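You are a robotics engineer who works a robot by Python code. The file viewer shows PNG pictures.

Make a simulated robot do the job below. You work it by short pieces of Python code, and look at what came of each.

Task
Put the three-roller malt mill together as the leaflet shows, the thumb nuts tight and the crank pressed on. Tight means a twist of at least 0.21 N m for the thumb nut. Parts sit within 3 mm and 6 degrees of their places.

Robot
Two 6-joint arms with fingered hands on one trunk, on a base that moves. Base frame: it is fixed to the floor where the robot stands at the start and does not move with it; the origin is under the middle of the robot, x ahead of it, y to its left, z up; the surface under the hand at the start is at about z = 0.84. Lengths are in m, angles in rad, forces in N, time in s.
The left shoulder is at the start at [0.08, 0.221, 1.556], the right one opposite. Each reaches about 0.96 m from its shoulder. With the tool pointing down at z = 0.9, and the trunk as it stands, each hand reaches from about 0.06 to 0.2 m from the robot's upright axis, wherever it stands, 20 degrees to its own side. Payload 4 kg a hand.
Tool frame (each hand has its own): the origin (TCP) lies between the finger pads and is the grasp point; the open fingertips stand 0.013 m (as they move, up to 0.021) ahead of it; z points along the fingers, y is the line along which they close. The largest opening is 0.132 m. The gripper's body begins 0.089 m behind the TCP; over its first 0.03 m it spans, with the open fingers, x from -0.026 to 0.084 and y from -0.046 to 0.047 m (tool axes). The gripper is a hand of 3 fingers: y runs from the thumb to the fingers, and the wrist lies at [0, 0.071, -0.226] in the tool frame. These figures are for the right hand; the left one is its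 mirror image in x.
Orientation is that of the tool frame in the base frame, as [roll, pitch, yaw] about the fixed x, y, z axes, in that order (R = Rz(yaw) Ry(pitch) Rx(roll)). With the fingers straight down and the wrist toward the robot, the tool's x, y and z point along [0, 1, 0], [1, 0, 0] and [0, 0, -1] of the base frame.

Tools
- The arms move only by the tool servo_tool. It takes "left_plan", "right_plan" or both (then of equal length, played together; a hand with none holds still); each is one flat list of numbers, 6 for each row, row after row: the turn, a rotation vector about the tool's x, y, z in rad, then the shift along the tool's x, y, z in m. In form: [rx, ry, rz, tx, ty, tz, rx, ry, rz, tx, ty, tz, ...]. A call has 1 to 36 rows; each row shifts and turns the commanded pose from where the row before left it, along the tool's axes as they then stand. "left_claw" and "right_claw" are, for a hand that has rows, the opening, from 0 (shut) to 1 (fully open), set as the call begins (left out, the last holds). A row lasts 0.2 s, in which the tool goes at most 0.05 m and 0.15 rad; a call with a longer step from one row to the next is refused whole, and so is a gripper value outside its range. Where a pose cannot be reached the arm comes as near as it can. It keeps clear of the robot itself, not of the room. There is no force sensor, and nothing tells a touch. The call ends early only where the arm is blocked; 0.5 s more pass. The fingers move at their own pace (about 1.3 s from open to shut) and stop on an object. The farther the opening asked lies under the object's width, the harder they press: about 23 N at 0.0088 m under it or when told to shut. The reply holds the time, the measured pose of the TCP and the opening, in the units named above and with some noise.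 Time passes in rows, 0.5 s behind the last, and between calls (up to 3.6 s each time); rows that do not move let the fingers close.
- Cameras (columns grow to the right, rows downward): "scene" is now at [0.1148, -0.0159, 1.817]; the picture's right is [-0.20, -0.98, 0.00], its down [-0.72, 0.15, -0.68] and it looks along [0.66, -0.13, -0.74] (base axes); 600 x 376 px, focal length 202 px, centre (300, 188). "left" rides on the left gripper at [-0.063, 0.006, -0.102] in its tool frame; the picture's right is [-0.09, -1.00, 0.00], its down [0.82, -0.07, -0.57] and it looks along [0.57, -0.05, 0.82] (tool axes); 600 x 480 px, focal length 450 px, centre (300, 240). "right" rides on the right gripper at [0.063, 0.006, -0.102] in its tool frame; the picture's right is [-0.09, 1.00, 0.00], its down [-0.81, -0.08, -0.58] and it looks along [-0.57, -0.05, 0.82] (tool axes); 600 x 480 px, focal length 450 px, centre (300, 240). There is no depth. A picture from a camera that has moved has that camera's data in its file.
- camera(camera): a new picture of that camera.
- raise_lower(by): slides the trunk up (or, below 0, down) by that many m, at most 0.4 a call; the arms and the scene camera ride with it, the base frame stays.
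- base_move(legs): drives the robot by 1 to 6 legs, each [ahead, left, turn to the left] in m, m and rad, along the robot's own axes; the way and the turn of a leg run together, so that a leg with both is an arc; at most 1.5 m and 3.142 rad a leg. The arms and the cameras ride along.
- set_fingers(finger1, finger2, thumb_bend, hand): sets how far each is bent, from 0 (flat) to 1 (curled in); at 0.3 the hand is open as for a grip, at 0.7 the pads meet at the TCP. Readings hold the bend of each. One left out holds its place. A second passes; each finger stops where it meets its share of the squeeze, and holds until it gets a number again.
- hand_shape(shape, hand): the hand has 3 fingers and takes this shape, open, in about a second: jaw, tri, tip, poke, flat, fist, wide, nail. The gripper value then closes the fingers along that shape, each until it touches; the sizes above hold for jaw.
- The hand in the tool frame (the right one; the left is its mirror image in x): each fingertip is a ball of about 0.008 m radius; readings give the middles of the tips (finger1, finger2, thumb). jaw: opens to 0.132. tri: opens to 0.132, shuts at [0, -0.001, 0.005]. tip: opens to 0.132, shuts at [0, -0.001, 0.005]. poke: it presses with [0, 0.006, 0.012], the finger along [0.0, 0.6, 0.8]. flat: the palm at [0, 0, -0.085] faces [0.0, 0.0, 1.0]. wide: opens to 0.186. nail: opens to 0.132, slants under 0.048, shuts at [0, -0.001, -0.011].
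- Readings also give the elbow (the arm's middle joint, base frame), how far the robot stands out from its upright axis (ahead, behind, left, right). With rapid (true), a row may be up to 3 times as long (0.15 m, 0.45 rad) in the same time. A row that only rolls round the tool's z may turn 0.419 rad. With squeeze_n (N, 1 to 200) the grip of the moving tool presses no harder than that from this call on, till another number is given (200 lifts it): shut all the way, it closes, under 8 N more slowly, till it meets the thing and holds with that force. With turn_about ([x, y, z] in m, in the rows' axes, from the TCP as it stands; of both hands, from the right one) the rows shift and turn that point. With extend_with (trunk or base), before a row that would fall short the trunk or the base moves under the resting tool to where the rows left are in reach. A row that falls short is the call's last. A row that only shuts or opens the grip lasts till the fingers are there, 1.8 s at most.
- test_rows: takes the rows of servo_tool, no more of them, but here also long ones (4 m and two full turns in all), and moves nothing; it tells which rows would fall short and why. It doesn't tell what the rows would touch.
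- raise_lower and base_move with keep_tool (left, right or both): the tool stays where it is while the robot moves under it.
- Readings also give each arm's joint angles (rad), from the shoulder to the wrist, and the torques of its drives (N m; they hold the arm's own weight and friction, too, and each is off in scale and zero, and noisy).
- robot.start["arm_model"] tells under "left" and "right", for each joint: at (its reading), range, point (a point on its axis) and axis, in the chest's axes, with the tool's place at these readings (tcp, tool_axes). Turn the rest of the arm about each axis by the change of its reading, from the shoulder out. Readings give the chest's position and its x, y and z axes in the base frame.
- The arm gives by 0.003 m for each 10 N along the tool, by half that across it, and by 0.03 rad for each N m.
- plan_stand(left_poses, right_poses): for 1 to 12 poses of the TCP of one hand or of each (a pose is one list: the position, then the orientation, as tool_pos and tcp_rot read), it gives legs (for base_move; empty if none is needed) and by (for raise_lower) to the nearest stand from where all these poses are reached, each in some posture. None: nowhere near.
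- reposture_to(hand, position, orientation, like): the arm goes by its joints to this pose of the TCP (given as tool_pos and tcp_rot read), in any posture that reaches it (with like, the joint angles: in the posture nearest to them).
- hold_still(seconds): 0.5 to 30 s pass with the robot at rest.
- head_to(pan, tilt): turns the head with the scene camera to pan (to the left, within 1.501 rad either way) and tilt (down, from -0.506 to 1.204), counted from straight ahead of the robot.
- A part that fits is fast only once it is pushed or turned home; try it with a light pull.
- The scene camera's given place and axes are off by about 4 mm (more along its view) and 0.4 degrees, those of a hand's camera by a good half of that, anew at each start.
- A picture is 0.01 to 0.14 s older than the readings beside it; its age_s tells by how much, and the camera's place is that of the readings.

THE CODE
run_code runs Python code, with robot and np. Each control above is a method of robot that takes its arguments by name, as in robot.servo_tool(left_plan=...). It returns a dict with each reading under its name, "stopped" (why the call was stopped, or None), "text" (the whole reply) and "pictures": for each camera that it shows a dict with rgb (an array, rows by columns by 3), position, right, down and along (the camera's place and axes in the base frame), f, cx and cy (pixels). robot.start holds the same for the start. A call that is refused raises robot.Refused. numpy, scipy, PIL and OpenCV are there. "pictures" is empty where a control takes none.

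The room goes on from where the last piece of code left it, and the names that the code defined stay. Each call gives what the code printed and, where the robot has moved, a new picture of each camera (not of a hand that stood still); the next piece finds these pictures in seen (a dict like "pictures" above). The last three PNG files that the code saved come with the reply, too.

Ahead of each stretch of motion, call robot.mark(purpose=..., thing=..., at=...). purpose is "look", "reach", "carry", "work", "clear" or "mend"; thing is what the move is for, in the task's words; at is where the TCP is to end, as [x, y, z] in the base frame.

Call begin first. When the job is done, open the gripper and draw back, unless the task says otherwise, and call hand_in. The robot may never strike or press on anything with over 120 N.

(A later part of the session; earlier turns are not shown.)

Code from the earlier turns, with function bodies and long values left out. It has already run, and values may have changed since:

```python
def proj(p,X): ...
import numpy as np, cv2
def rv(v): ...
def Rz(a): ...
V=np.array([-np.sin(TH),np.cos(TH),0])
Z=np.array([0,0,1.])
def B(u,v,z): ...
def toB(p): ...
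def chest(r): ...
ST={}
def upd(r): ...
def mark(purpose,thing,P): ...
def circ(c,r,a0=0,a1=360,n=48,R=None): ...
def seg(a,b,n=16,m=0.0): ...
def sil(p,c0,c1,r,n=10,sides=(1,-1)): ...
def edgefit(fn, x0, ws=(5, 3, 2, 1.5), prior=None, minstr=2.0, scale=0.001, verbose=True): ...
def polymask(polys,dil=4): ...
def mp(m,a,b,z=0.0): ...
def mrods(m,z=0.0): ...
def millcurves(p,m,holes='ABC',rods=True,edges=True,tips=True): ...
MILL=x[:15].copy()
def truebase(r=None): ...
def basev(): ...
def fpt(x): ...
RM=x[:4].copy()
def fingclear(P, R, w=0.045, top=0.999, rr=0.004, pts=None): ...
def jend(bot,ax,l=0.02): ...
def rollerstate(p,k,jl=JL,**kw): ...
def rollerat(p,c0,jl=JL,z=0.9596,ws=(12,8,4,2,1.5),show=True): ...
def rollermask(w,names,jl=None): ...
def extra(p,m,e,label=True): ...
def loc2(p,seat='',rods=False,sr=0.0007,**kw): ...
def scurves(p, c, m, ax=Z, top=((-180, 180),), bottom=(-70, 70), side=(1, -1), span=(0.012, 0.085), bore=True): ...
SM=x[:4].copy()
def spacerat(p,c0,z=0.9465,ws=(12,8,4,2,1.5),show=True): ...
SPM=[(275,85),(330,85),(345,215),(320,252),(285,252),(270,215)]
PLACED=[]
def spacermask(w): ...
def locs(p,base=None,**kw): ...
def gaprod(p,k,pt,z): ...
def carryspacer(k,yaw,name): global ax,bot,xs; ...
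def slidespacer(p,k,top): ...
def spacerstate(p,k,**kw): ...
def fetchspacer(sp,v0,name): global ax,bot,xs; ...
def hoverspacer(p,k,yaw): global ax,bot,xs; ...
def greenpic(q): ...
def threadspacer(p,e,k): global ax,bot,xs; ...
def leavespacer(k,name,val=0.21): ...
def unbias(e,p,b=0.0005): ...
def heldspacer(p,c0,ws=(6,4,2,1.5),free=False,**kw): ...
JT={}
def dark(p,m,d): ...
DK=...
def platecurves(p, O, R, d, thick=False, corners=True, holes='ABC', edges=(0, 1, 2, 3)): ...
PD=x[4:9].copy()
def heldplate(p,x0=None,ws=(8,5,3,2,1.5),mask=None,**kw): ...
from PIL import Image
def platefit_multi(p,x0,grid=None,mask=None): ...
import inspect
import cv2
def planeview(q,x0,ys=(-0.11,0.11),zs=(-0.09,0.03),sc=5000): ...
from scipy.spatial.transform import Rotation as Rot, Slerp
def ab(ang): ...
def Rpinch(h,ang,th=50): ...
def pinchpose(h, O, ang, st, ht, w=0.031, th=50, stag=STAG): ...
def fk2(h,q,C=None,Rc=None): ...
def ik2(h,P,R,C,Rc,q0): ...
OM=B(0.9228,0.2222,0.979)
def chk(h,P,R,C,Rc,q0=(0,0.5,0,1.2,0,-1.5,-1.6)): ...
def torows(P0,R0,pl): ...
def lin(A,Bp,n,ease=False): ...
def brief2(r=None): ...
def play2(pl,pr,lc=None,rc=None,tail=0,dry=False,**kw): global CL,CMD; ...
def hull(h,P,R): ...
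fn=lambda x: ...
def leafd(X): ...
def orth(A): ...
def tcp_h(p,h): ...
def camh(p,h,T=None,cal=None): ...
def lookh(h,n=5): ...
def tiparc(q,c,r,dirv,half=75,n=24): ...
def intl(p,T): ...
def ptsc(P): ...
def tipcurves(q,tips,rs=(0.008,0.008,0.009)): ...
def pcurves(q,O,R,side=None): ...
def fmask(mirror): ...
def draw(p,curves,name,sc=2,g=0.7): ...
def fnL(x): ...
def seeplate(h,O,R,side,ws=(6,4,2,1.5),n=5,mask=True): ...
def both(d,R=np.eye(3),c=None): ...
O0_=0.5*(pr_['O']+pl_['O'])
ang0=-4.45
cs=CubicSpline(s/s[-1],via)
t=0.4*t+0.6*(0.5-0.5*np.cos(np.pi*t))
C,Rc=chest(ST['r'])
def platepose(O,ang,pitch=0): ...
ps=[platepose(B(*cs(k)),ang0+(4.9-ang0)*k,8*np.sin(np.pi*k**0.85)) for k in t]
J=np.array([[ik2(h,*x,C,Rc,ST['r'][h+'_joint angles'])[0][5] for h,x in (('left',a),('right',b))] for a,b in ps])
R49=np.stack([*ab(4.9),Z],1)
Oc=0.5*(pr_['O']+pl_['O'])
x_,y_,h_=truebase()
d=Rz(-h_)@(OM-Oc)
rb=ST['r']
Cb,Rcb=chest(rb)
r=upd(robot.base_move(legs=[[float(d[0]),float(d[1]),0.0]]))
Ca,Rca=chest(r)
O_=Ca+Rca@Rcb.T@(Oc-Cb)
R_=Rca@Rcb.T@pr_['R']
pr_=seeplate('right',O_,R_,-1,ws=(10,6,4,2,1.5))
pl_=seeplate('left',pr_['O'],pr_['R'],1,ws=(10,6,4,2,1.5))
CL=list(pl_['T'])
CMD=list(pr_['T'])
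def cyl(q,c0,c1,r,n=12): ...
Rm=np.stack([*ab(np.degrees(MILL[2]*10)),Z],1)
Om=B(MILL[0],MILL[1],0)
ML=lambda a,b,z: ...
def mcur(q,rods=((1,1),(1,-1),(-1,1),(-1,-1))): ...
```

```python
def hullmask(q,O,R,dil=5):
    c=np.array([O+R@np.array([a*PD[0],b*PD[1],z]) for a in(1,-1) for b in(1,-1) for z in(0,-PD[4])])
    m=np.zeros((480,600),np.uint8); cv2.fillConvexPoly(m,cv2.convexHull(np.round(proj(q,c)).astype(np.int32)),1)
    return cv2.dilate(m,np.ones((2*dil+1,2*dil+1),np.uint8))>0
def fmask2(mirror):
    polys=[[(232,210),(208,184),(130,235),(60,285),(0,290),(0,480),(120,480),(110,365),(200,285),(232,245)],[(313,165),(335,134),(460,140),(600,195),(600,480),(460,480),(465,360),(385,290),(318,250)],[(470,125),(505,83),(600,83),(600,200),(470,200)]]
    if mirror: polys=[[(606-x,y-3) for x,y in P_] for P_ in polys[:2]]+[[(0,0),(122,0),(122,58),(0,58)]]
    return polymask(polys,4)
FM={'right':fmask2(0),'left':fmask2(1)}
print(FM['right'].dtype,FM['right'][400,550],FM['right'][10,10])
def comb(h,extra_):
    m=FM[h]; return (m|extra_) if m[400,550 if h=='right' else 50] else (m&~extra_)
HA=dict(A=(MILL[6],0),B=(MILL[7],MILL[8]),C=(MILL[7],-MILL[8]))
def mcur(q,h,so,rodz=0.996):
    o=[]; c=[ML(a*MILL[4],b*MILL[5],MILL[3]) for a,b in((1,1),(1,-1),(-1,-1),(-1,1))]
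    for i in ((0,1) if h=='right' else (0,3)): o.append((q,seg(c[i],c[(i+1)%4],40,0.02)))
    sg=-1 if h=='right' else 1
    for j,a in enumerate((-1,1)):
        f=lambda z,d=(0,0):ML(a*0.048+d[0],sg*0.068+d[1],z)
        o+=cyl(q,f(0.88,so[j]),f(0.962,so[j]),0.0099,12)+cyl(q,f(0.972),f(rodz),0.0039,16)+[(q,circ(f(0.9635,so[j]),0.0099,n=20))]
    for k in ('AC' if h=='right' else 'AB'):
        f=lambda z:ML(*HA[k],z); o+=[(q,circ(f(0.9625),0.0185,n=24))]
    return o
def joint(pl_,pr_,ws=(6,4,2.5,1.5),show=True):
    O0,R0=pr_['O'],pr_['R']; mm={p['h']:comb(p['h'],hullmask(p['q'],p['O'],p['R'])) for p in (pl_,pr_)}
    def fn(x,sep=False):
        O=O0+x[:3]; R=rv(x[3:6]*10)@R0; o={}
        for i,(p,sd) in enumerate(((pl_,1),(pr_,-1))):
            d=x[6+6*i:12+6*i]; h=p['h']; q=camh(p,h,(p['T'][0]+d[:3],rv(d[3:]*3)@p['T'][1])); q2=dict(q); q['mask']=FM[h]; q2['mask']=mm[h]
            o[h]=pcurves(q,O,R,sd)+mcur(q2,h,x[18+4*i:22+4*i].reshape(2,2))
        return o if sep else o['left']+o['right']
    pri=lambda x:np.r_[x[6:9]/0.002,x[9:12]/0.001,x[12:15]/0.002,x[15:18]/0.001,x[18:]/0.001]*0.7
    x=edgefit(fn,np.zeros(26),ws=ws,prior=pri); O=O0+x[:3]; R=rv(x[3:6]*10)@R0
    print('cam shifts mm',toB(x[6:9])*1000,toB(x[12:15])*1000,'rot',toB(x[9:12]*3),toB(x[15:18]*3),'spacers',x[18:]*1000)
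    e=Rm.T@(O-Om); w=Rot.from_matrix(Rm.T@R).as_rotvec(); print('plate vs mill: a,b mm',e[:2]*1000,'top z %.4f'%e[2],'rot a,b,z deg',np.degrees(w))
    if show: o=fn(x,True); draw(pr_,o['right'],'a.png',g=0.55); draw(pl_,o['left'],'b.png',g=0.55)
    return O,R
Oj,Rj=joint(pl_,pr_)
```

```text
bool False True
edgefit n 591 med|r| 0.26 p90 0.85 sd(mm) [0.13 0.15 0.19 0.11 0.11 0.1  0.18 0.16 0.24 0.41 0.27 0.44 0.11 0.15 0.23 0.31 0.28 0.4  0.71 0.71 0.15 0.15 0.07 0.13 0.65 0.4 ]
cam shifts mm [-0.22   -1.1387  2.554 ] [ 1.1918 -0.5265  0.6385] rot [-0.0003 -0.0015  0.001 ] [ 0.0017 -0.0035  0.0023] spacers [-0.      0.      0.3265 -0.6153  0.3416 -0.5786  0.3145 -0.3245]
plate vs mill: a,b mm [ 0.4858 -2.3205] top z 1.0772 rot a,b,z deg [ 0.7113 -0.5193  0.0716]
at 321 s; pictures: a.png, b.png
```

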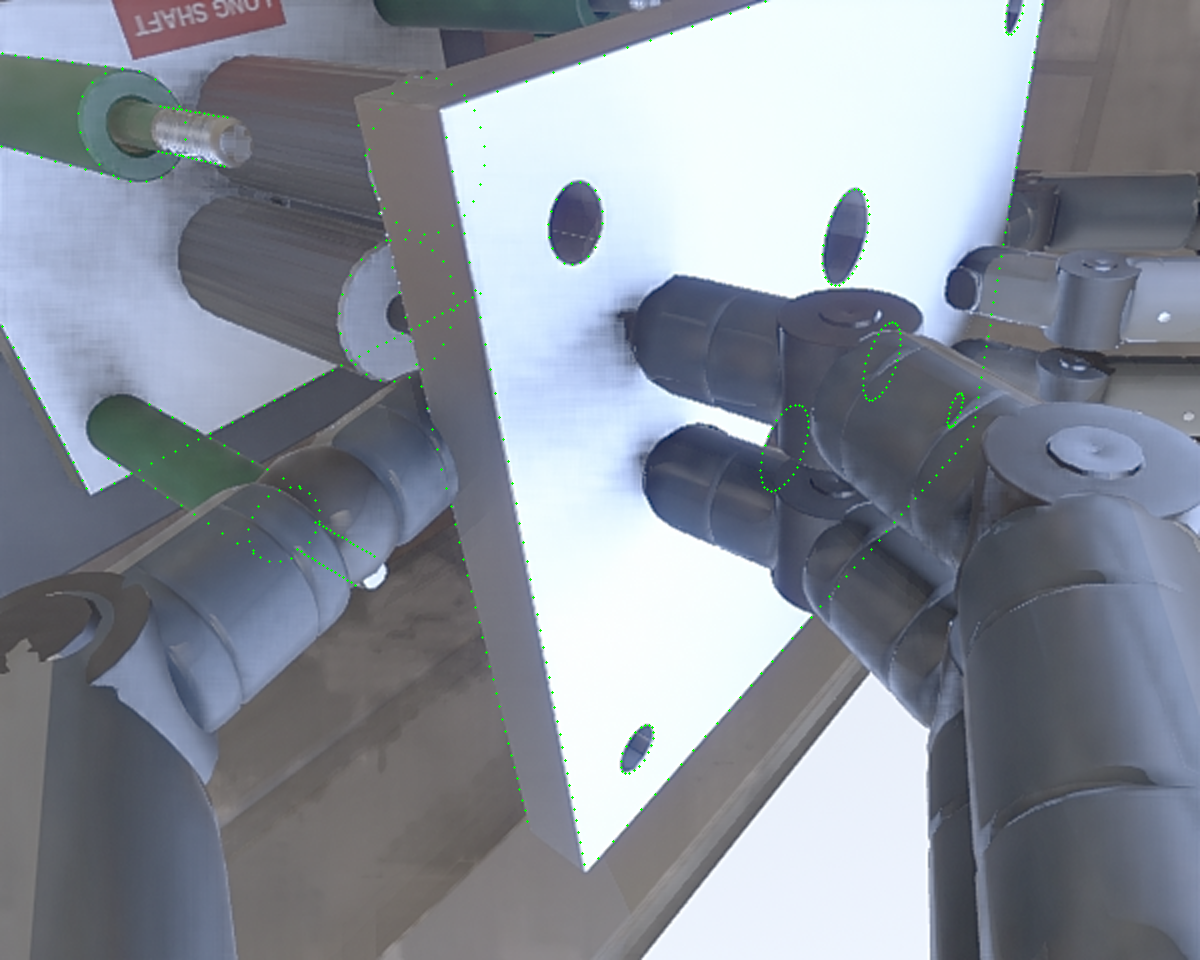

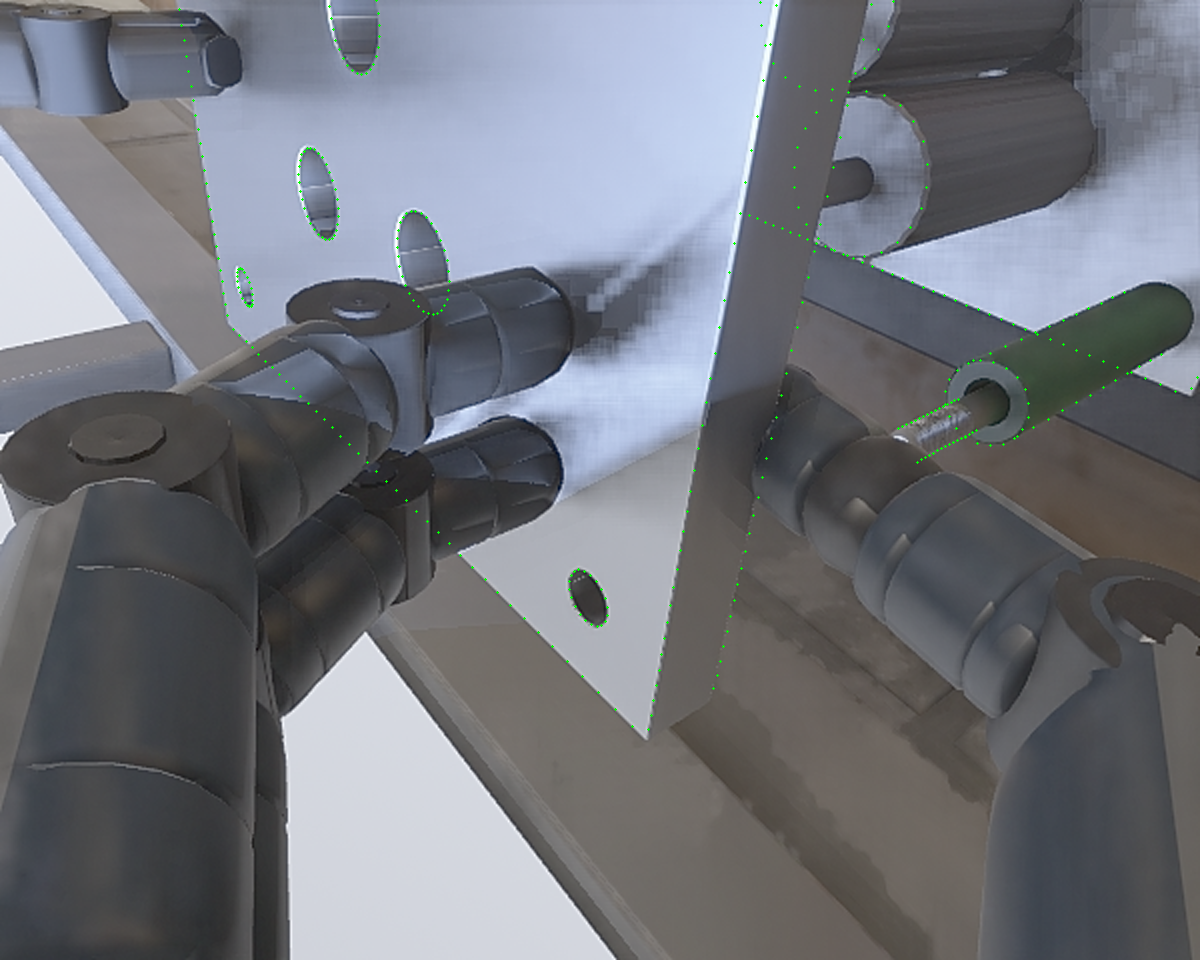

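```python
def toplate(Oj,Rj,Od,Rd):
    R=Rd@Rj.T; return (Od+R@(CL[0]-Oj),R@CL[1]),(Od+R@(CMD[0]-Oj),R@CMD[1])
w1_=toplate(Oj,Rj,ML(0,0,1.036),Rm); w2_=toplate(Oj,Rj,ML(0,0,1.0175),Rm)
mark('carry','top plate',w2_[1][0])
r=play2(lin(tuple(CL),w1_[0],6)+lin(w1_[0],w2_[0],5),lin(tuple(CMD),w1_[1],6)+lin(w1_[1],w2_[1],5),tail=2)
pr_=seeplate('right',ML(0,0,1.0175),Rm,-1,ws=(10,6,4,2,1.5)); pl_=seeplate('left',pr_['O'],pr_['R'],1,ws=(10,6,4,2,1.5))
Oj,Rj=joint(pl_,pr_)
```

```text
rows 13 max turn 0.003 shift 0.007; rows 13 max turn 0.003 shift 0.007; 
t 324.5 stopped None base [0.1776 0.1805] hd 1.2 zc 1.3985 out [0.798, 0.29, 0.293, 0.298]
  left [0.9348 0.2934 1.0161] w 0.0226 q [0.005, 0.951, 0.0, 0.747, 0.185, -1.681, -1.499] tau [0.66, 26.17, -0.66, 8.84, 0.35, 0.06, 0.39]
  right [0.9102 0.1525 1.0173] w 0.0223 q [-0.077, 0.904, 0.0, 0.846, 0.171, -1.747, -1.518] tau [-1.76, 20.9, -1.13, 7.62, 0.23, -0.32, 0.17]
edgefit n 188 med|r| 0.32 p90 0.64 sd(mm) [0.08 0.07 0.05 0.06 0.09 0.08]
right plate [0.9216 0.2227 1.0169] ang 4.66 normal(deg) [0.0742 0.1467]
   tips in plate mm (a, inside edge, above bottom): [[-29.4, 29.6, 21.4], [-5.5, 28.3, 22.3], [-18.3, 4.2, -6.3]]
edgefit n 171 med|r| 0.23 p90 0.56 sd(mm) [0.05 0.08 0.06 0.06 0.13 0.13]
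left plate [0.9223 0.2236 1.0161] ang 4.76 normal(deg) [-0.0147  0.0707]
   tips in plate mm (a, inside edge, above bottom): [[5.5, 29.1, 20.8], [29.5, 29.2, 21.5], [17.6, 4.7, -6.6]]
edgefit n 507 med|r| 0.25 p90 0.62 sd(mm) [0.14 0.12 0.24 0.11 0.11 0.1  0.2  0.13 0.28 0.37 0.33 0.45 0.13 0.13 0.28 0.35 0.39 0.35 0.71 0.71 0.5  0.43 0.12 0.17 0.32 0.2 ]
cam shifts mm [ 0.1469 -1.6125  2.4255] [ 0.6357 -0.4538  1.4649] rot [-0.0004  0.0008 -0.0031] [ 0.0027 -0.0017 -0.0013] spacers [ 0.      0.      0.0408 -0.9399  0.5584 -0.1633  1.8067  0.0276]
plate vs mill: a,b mm [-0.5396 -0.0132] top z 1.0186 rot a,b,z deg [-0.0533  0.0326 -0.2595]
at 325 s; pictures: scene, right, left, a.png, b.png
```

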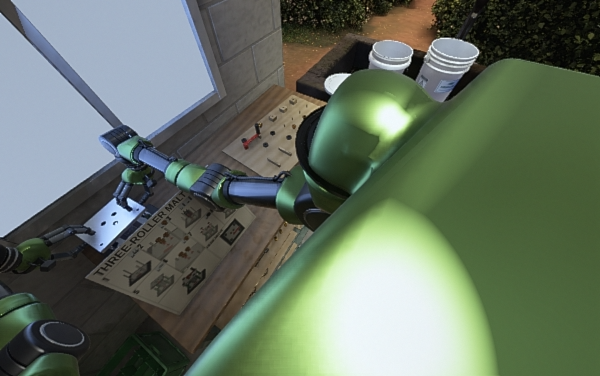

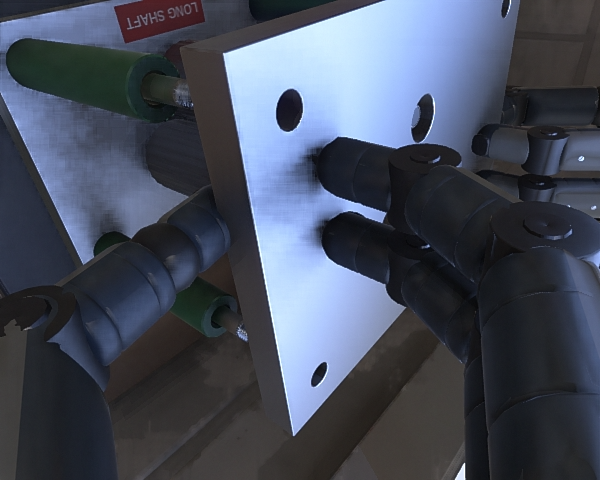

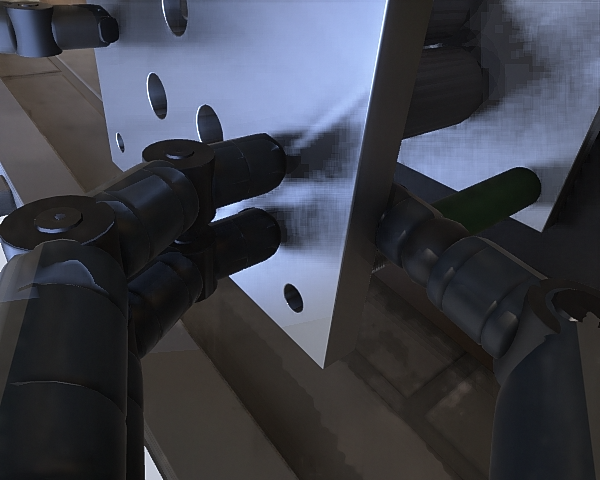

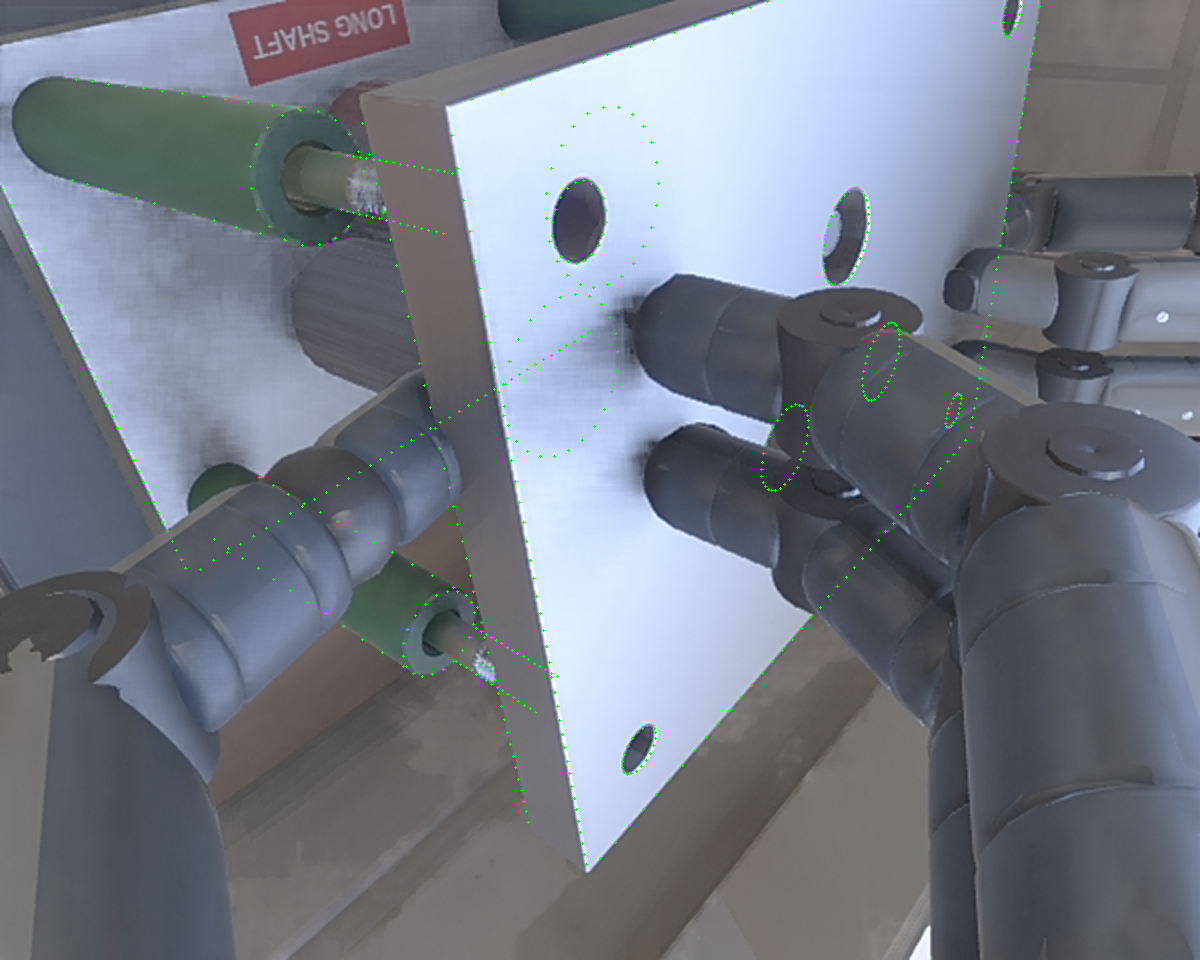

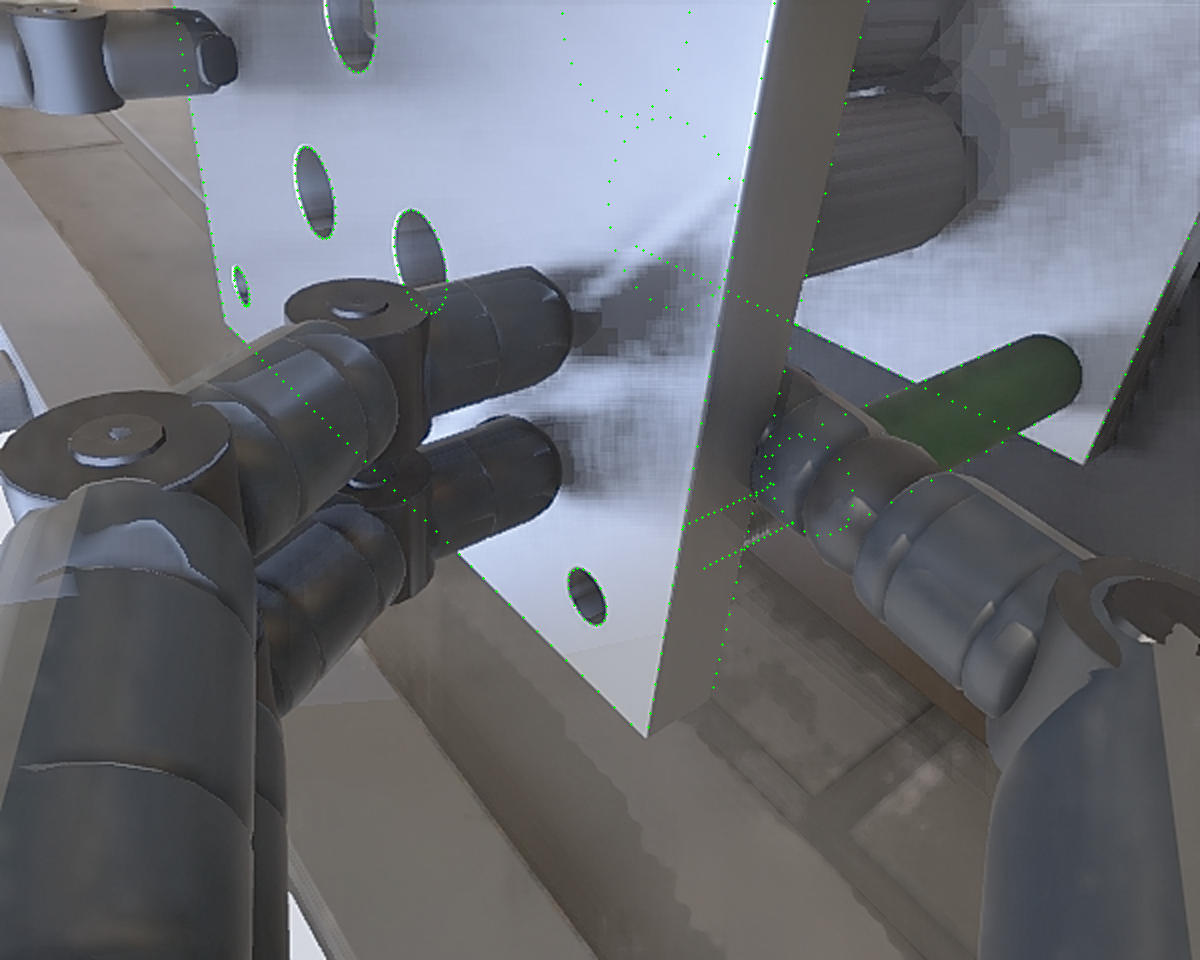

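```python
w1_=toplate(Oj,Rj,ML(0,0,1.016),Rm); w2_=toplate(Oj,Rj,ML(0,0,1.006),Rm)
mark('carry','top plate',w2_[1][0]-[0,0,0.027])
r=play2(lin(tuple(CL),w1_[0],2)+lin(w1_[0],w2_[0],5),lin(tuple(CMD),w1_[1],2)+lin(w1_[1],w2_[1],5))
pr_=seeplate('right',ML(0,0,1.005),Rm,-1,ws=(10,6,4,2,1.5)); pl_=seeplate('left',pr_['O'],pr_['R'],1,ws=(10,6,4,2,1.5))
Oj,Rj=joint(pl_,pr_,show=False)
```

```text
rows 7 max turn 0.002 shift 0.002; rows 7 max turn 0.002 shift 0.002; 
t 326.4 stopped None base [0.1778 0.1804] hd 1.2 zc 1.3985 out [0.798, 0.29, 0.293, 0.298]
  left [0.9356 0.2929 1.003 ] w 0.0226 q [0.009, 0.956, 0.0, 0.698, 0.188, -1.641, -1.51] tau [-0.94, 26.14, -0.59, 8.81, 0.53, 0.02, 0.3]
  right [0.9107 0.1531 1.0041] w 0.022 q [-0.077, 0.908, 0.0, 0.806, 0.169, -1.709, -1.525] tau [-2.47, 21.46, -1.3, 7.8, 0.73, 0.0, 0.37]
edgefit n 179 med|r| 0.31 p90 0.75 sd(mm) [0.09 0.08 0.05 0.06 0.09 0.08]
right plate [0.9233 0.224  1.005 ] ang 4.84 normal(deg) [0.242  0.1873]
   tips in plate mm (a, inside edge, above bottom): [[-29.4, 29.5, 21.4], [-5.5, 29.3, 21.1], [-18.3, 4.1, -6.3]]
edgefit n 169 med|r| 0.24 p90 0.58 sd(mm) [0.05 0.08 0.06 0.06 0.13 0.13]
left plate [0.9229 0.2239 1.0034] ang 4.91 normal(deg) [0.0408 0.127 ]
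   tips in plate mm (a, inside edge, above bottom): [[5.5, 28.9, 20.8], [29.5, 29.0, 21.5], [18.9, 6.1, -6.0]]
edgefit n 469 med|r| 0.23 p90 0.74 sd(mm) [0.35 0.19 0.25 0.16 0.16 0.13 0.37 0.18 0.32 0.55 0.6  0.48 0.39 0.18 0.3  0.55 0.49 0.41 0.71 0.71 0.38 0.33 0.32 0.22 0.37 0.22]
cam shifts mm [-0.0584 -1.6791  2.2696] [-0.9094 -1.3641  0.1039] rot [ 0.0011 -0.0024 -0.0039] [ 0.0047 -0.0067 -0.0025] spacers [ 0.     -0.     -0.2741 -0.8401  0.45    0.3429  0.8291 -0.3019]
plate vs mill: a,b mm [-0.2732  0.2445] top z 1.0056 rot a,b,z deg [-0.0025 -0.0773 -0.1463]
at 326 s; pictures: scene, right, left
```

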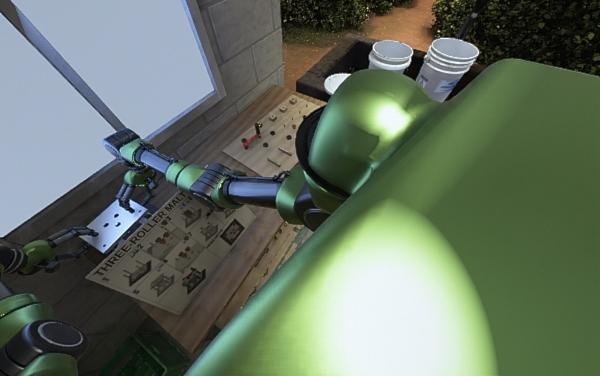

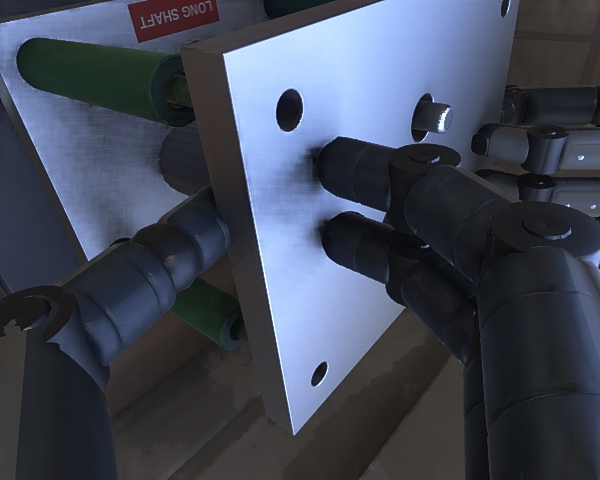

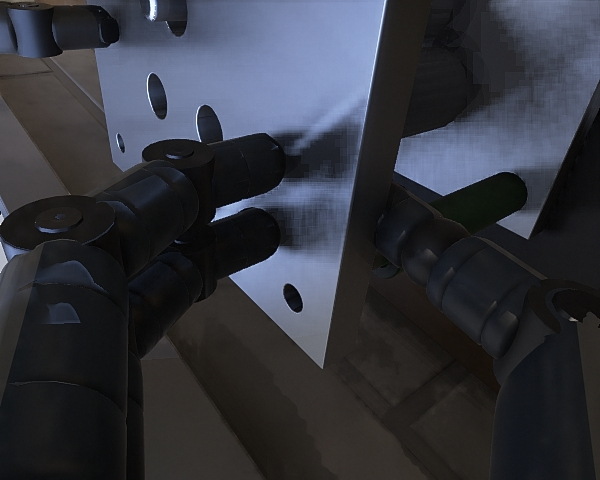

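```python
w1_=both(np.array([0,0,-0.024])); w2_=both(np.array([0,0,-0.030]))
r=play2(lin(tuple(CL),w1_[0],7)+lin(w1_[0],w2_[0],4),lin(tuple(CMD),w1_[1],7)+lin(w1_[1],w2_[1],4))
print(r['left_fingertips'],r['right_fingertips'])
pr_=seeplate('right',ML(0,0,0.978),Rm,-1,ws=(10,6,4,2,1.5)); pl_=seeplate('left',pr_['O'],pr_['R'],1,ws=(10,6,4,2,1.5))
Image.fromarray((255*(pr_['rgb']/255)**0.6).astype(np.uint8)).resize((1200,960)).save('a.png')
```

```text
rows 11 max turn 0.000 shift 0.003; rows 11 max turn 0.000 shift 0.003; 
t 328.8 stopped None base [0.1752 0.1802] hd 1.2 zc 1.3982 out [0.798, 0.29, 0.293, 0.298]
  left [0.9349 0.2938 0.976 ] w 0.0226 q [0.009, 0.977, 0.0, 0.578, 0.188, -1.539, -1.529] tau [-0.9, 21.94, -1.04, 6.15, -0.12, -0.21, 0.23]
  right [0.9115 0.1527 0.9761] w 0.022 q [-0.077, 0.913, 0.0, 0.716, 0.166, -1.621, -1.543] tau [-2.31, 17.96, -1.21, 6.17, -0.29, -0.16, 0.25]
[[-0.0126, 0.0142, 0.0047], [0.0114, 0.0147, 0.0042], [-0.0003, -0.0215, 0.0028]] [[0.0119, 0.0142, 0.005], [-0.012, 0.0139, 0.0051], [0.0006, -0.0233, 0.0035]]
edgefit n 179 med|r| 0.32 p90 0.71 sd(mm) [0.08 0.07 0.05 0.06 0.09 0.08]
right plate [0.9227 0.2236 0.9782] ang 4.72 normal(deg) [ 0.0373 -0.0358]
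   tips in plate mm (a, inside edge, above bottom): [[-29.4, 29.2, 21.3], [-5.5, 29.0, 21.0], [-18.2, 3.6, -6.2]]
edgefit n 171 med|r| 0.26 p90 0.60 sd(mm) [0.05 0.09 0.06 0.06 0.14 0.13]
left plate [0.9238 0.2236 0.9759] ang 4.91 normal(deg) [-0.039  -0.0433]
   tips in plate mm (a, inside edge, above bottom): [[5.4, 28.5, 20.5], [29.4, 28.6, 21.2], [17.9, 4.6, -6.0]]
at 329 s; pictures: scene, right, left, a.png
```

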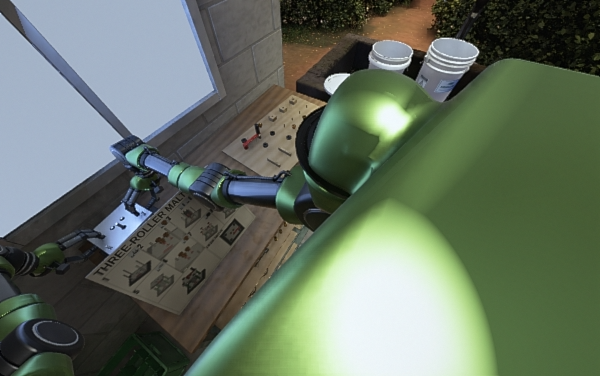

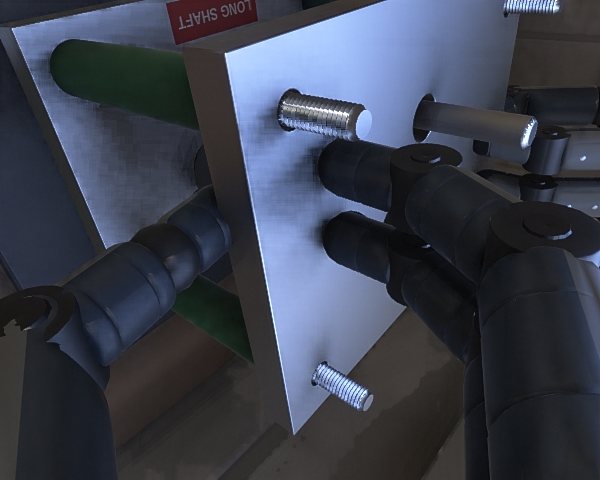

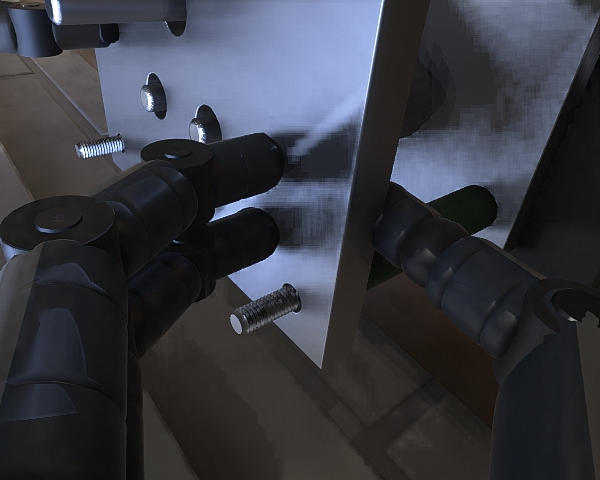

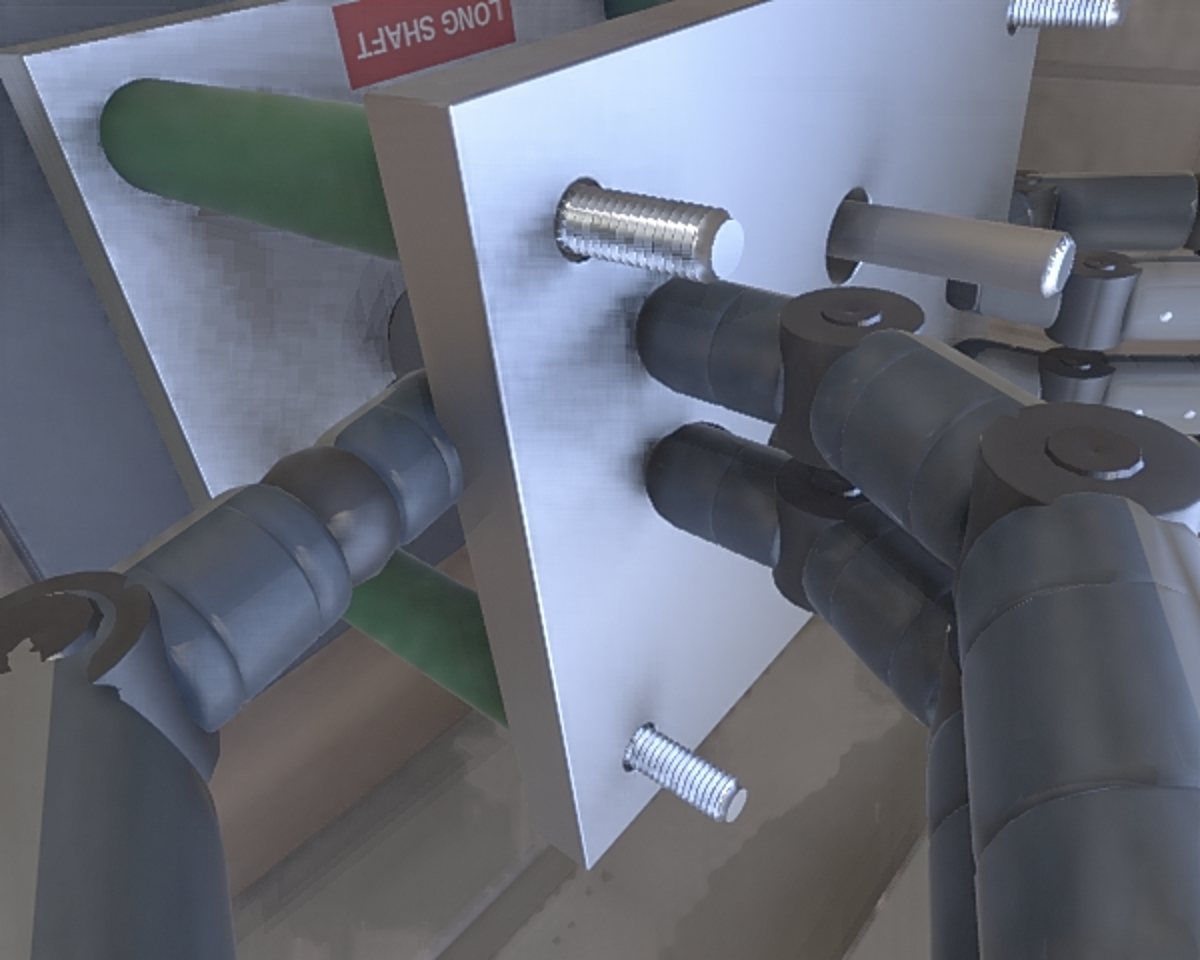

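```python
pSeatR,pSeatL=pr_,pl_
a_,b_=ab(4.9)
tl=(CL[0]+b_*0.025+[0,0,0.003],CL[1]); tr=(CMD[0]-b_*0.025+[0,0,0.003],CMD[1])
mark('clear','top plate',tr[0]+[0,0,0.125])
h1l=(CL[0]+[0,0,0.002],CL[1]); h1r=(CMD[0]+[0,0,0.002],CMD[1])
r=play2(lin(tuple(CL),h1l,2)+lin(h1l,tl,4),lin(tuple(CMD),h1r,2)+lin(h1r,tr,4),lc=0.28,rc=0.28)
pA=lookh('right'); pB=lookh('left')
r=upd(robot.raise_lower(by=0.125)); brief2()
pr_=lookh('right'); pl_=lookh('left'); CL=list(pl_['T']); CMD=list(pr_['T'])
Image.fromarray((255*(pA['rgb']/255)**0.6).astype(np.uint8)).resize((1200,960)).save('a.png')
```

```text
rows 6 max turn 0.000 shift 0.006; rows 6 max turn 0.000 shift 0.006; 
t 330.5 stopped None base [0.1755 0.1803] hd 1.2 zc 1.3979 out [0.798, 0.29, 0.299, 0.295]
  left [0.9333 0.3194 0.9743] w 0.0362 q [0.045, 0.97, 0.0, 0.588, 0.188, -1.552, -1.564] tau [0.39, 23.09, -0.9, 7.45, 0.21, -0.09, 0.37]
  right [0.9123 0.127  0.9787] w 0.0378 q [-0.038, 0.906, 0.0, 0.731, 0.166, -1.639, -1.578] tau [-1.95, 19.07, -1.47, 6.75, 0.43, -0.22, 0.21]
t 332.5 stopped None base [0.1762 0.1806] hd 1.2 zc 1.5231 out [0.799, 0.29, 0.299, 0.295]
  left [0.9331 0.3195 1.1003] w 0.0361 q [0.045, 0.972, 0.0, 0.583, 0.188, -1.55, -1.566] tau [0.32, 23.37, -0.86, 7.6, 0.33, -0.05, 0.42]
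  right [0.9124 0.1275 1.103 ] w 0.0378 q [-0.038, 0.906, 0.0, 0.731, 0.166, -1.639, -1.58] tau [-1.27, 18.66, -1.59, 7.07, 0.45, -0.25, 0.24]
at 332 s; pictures: scene, right, left, a.png
```

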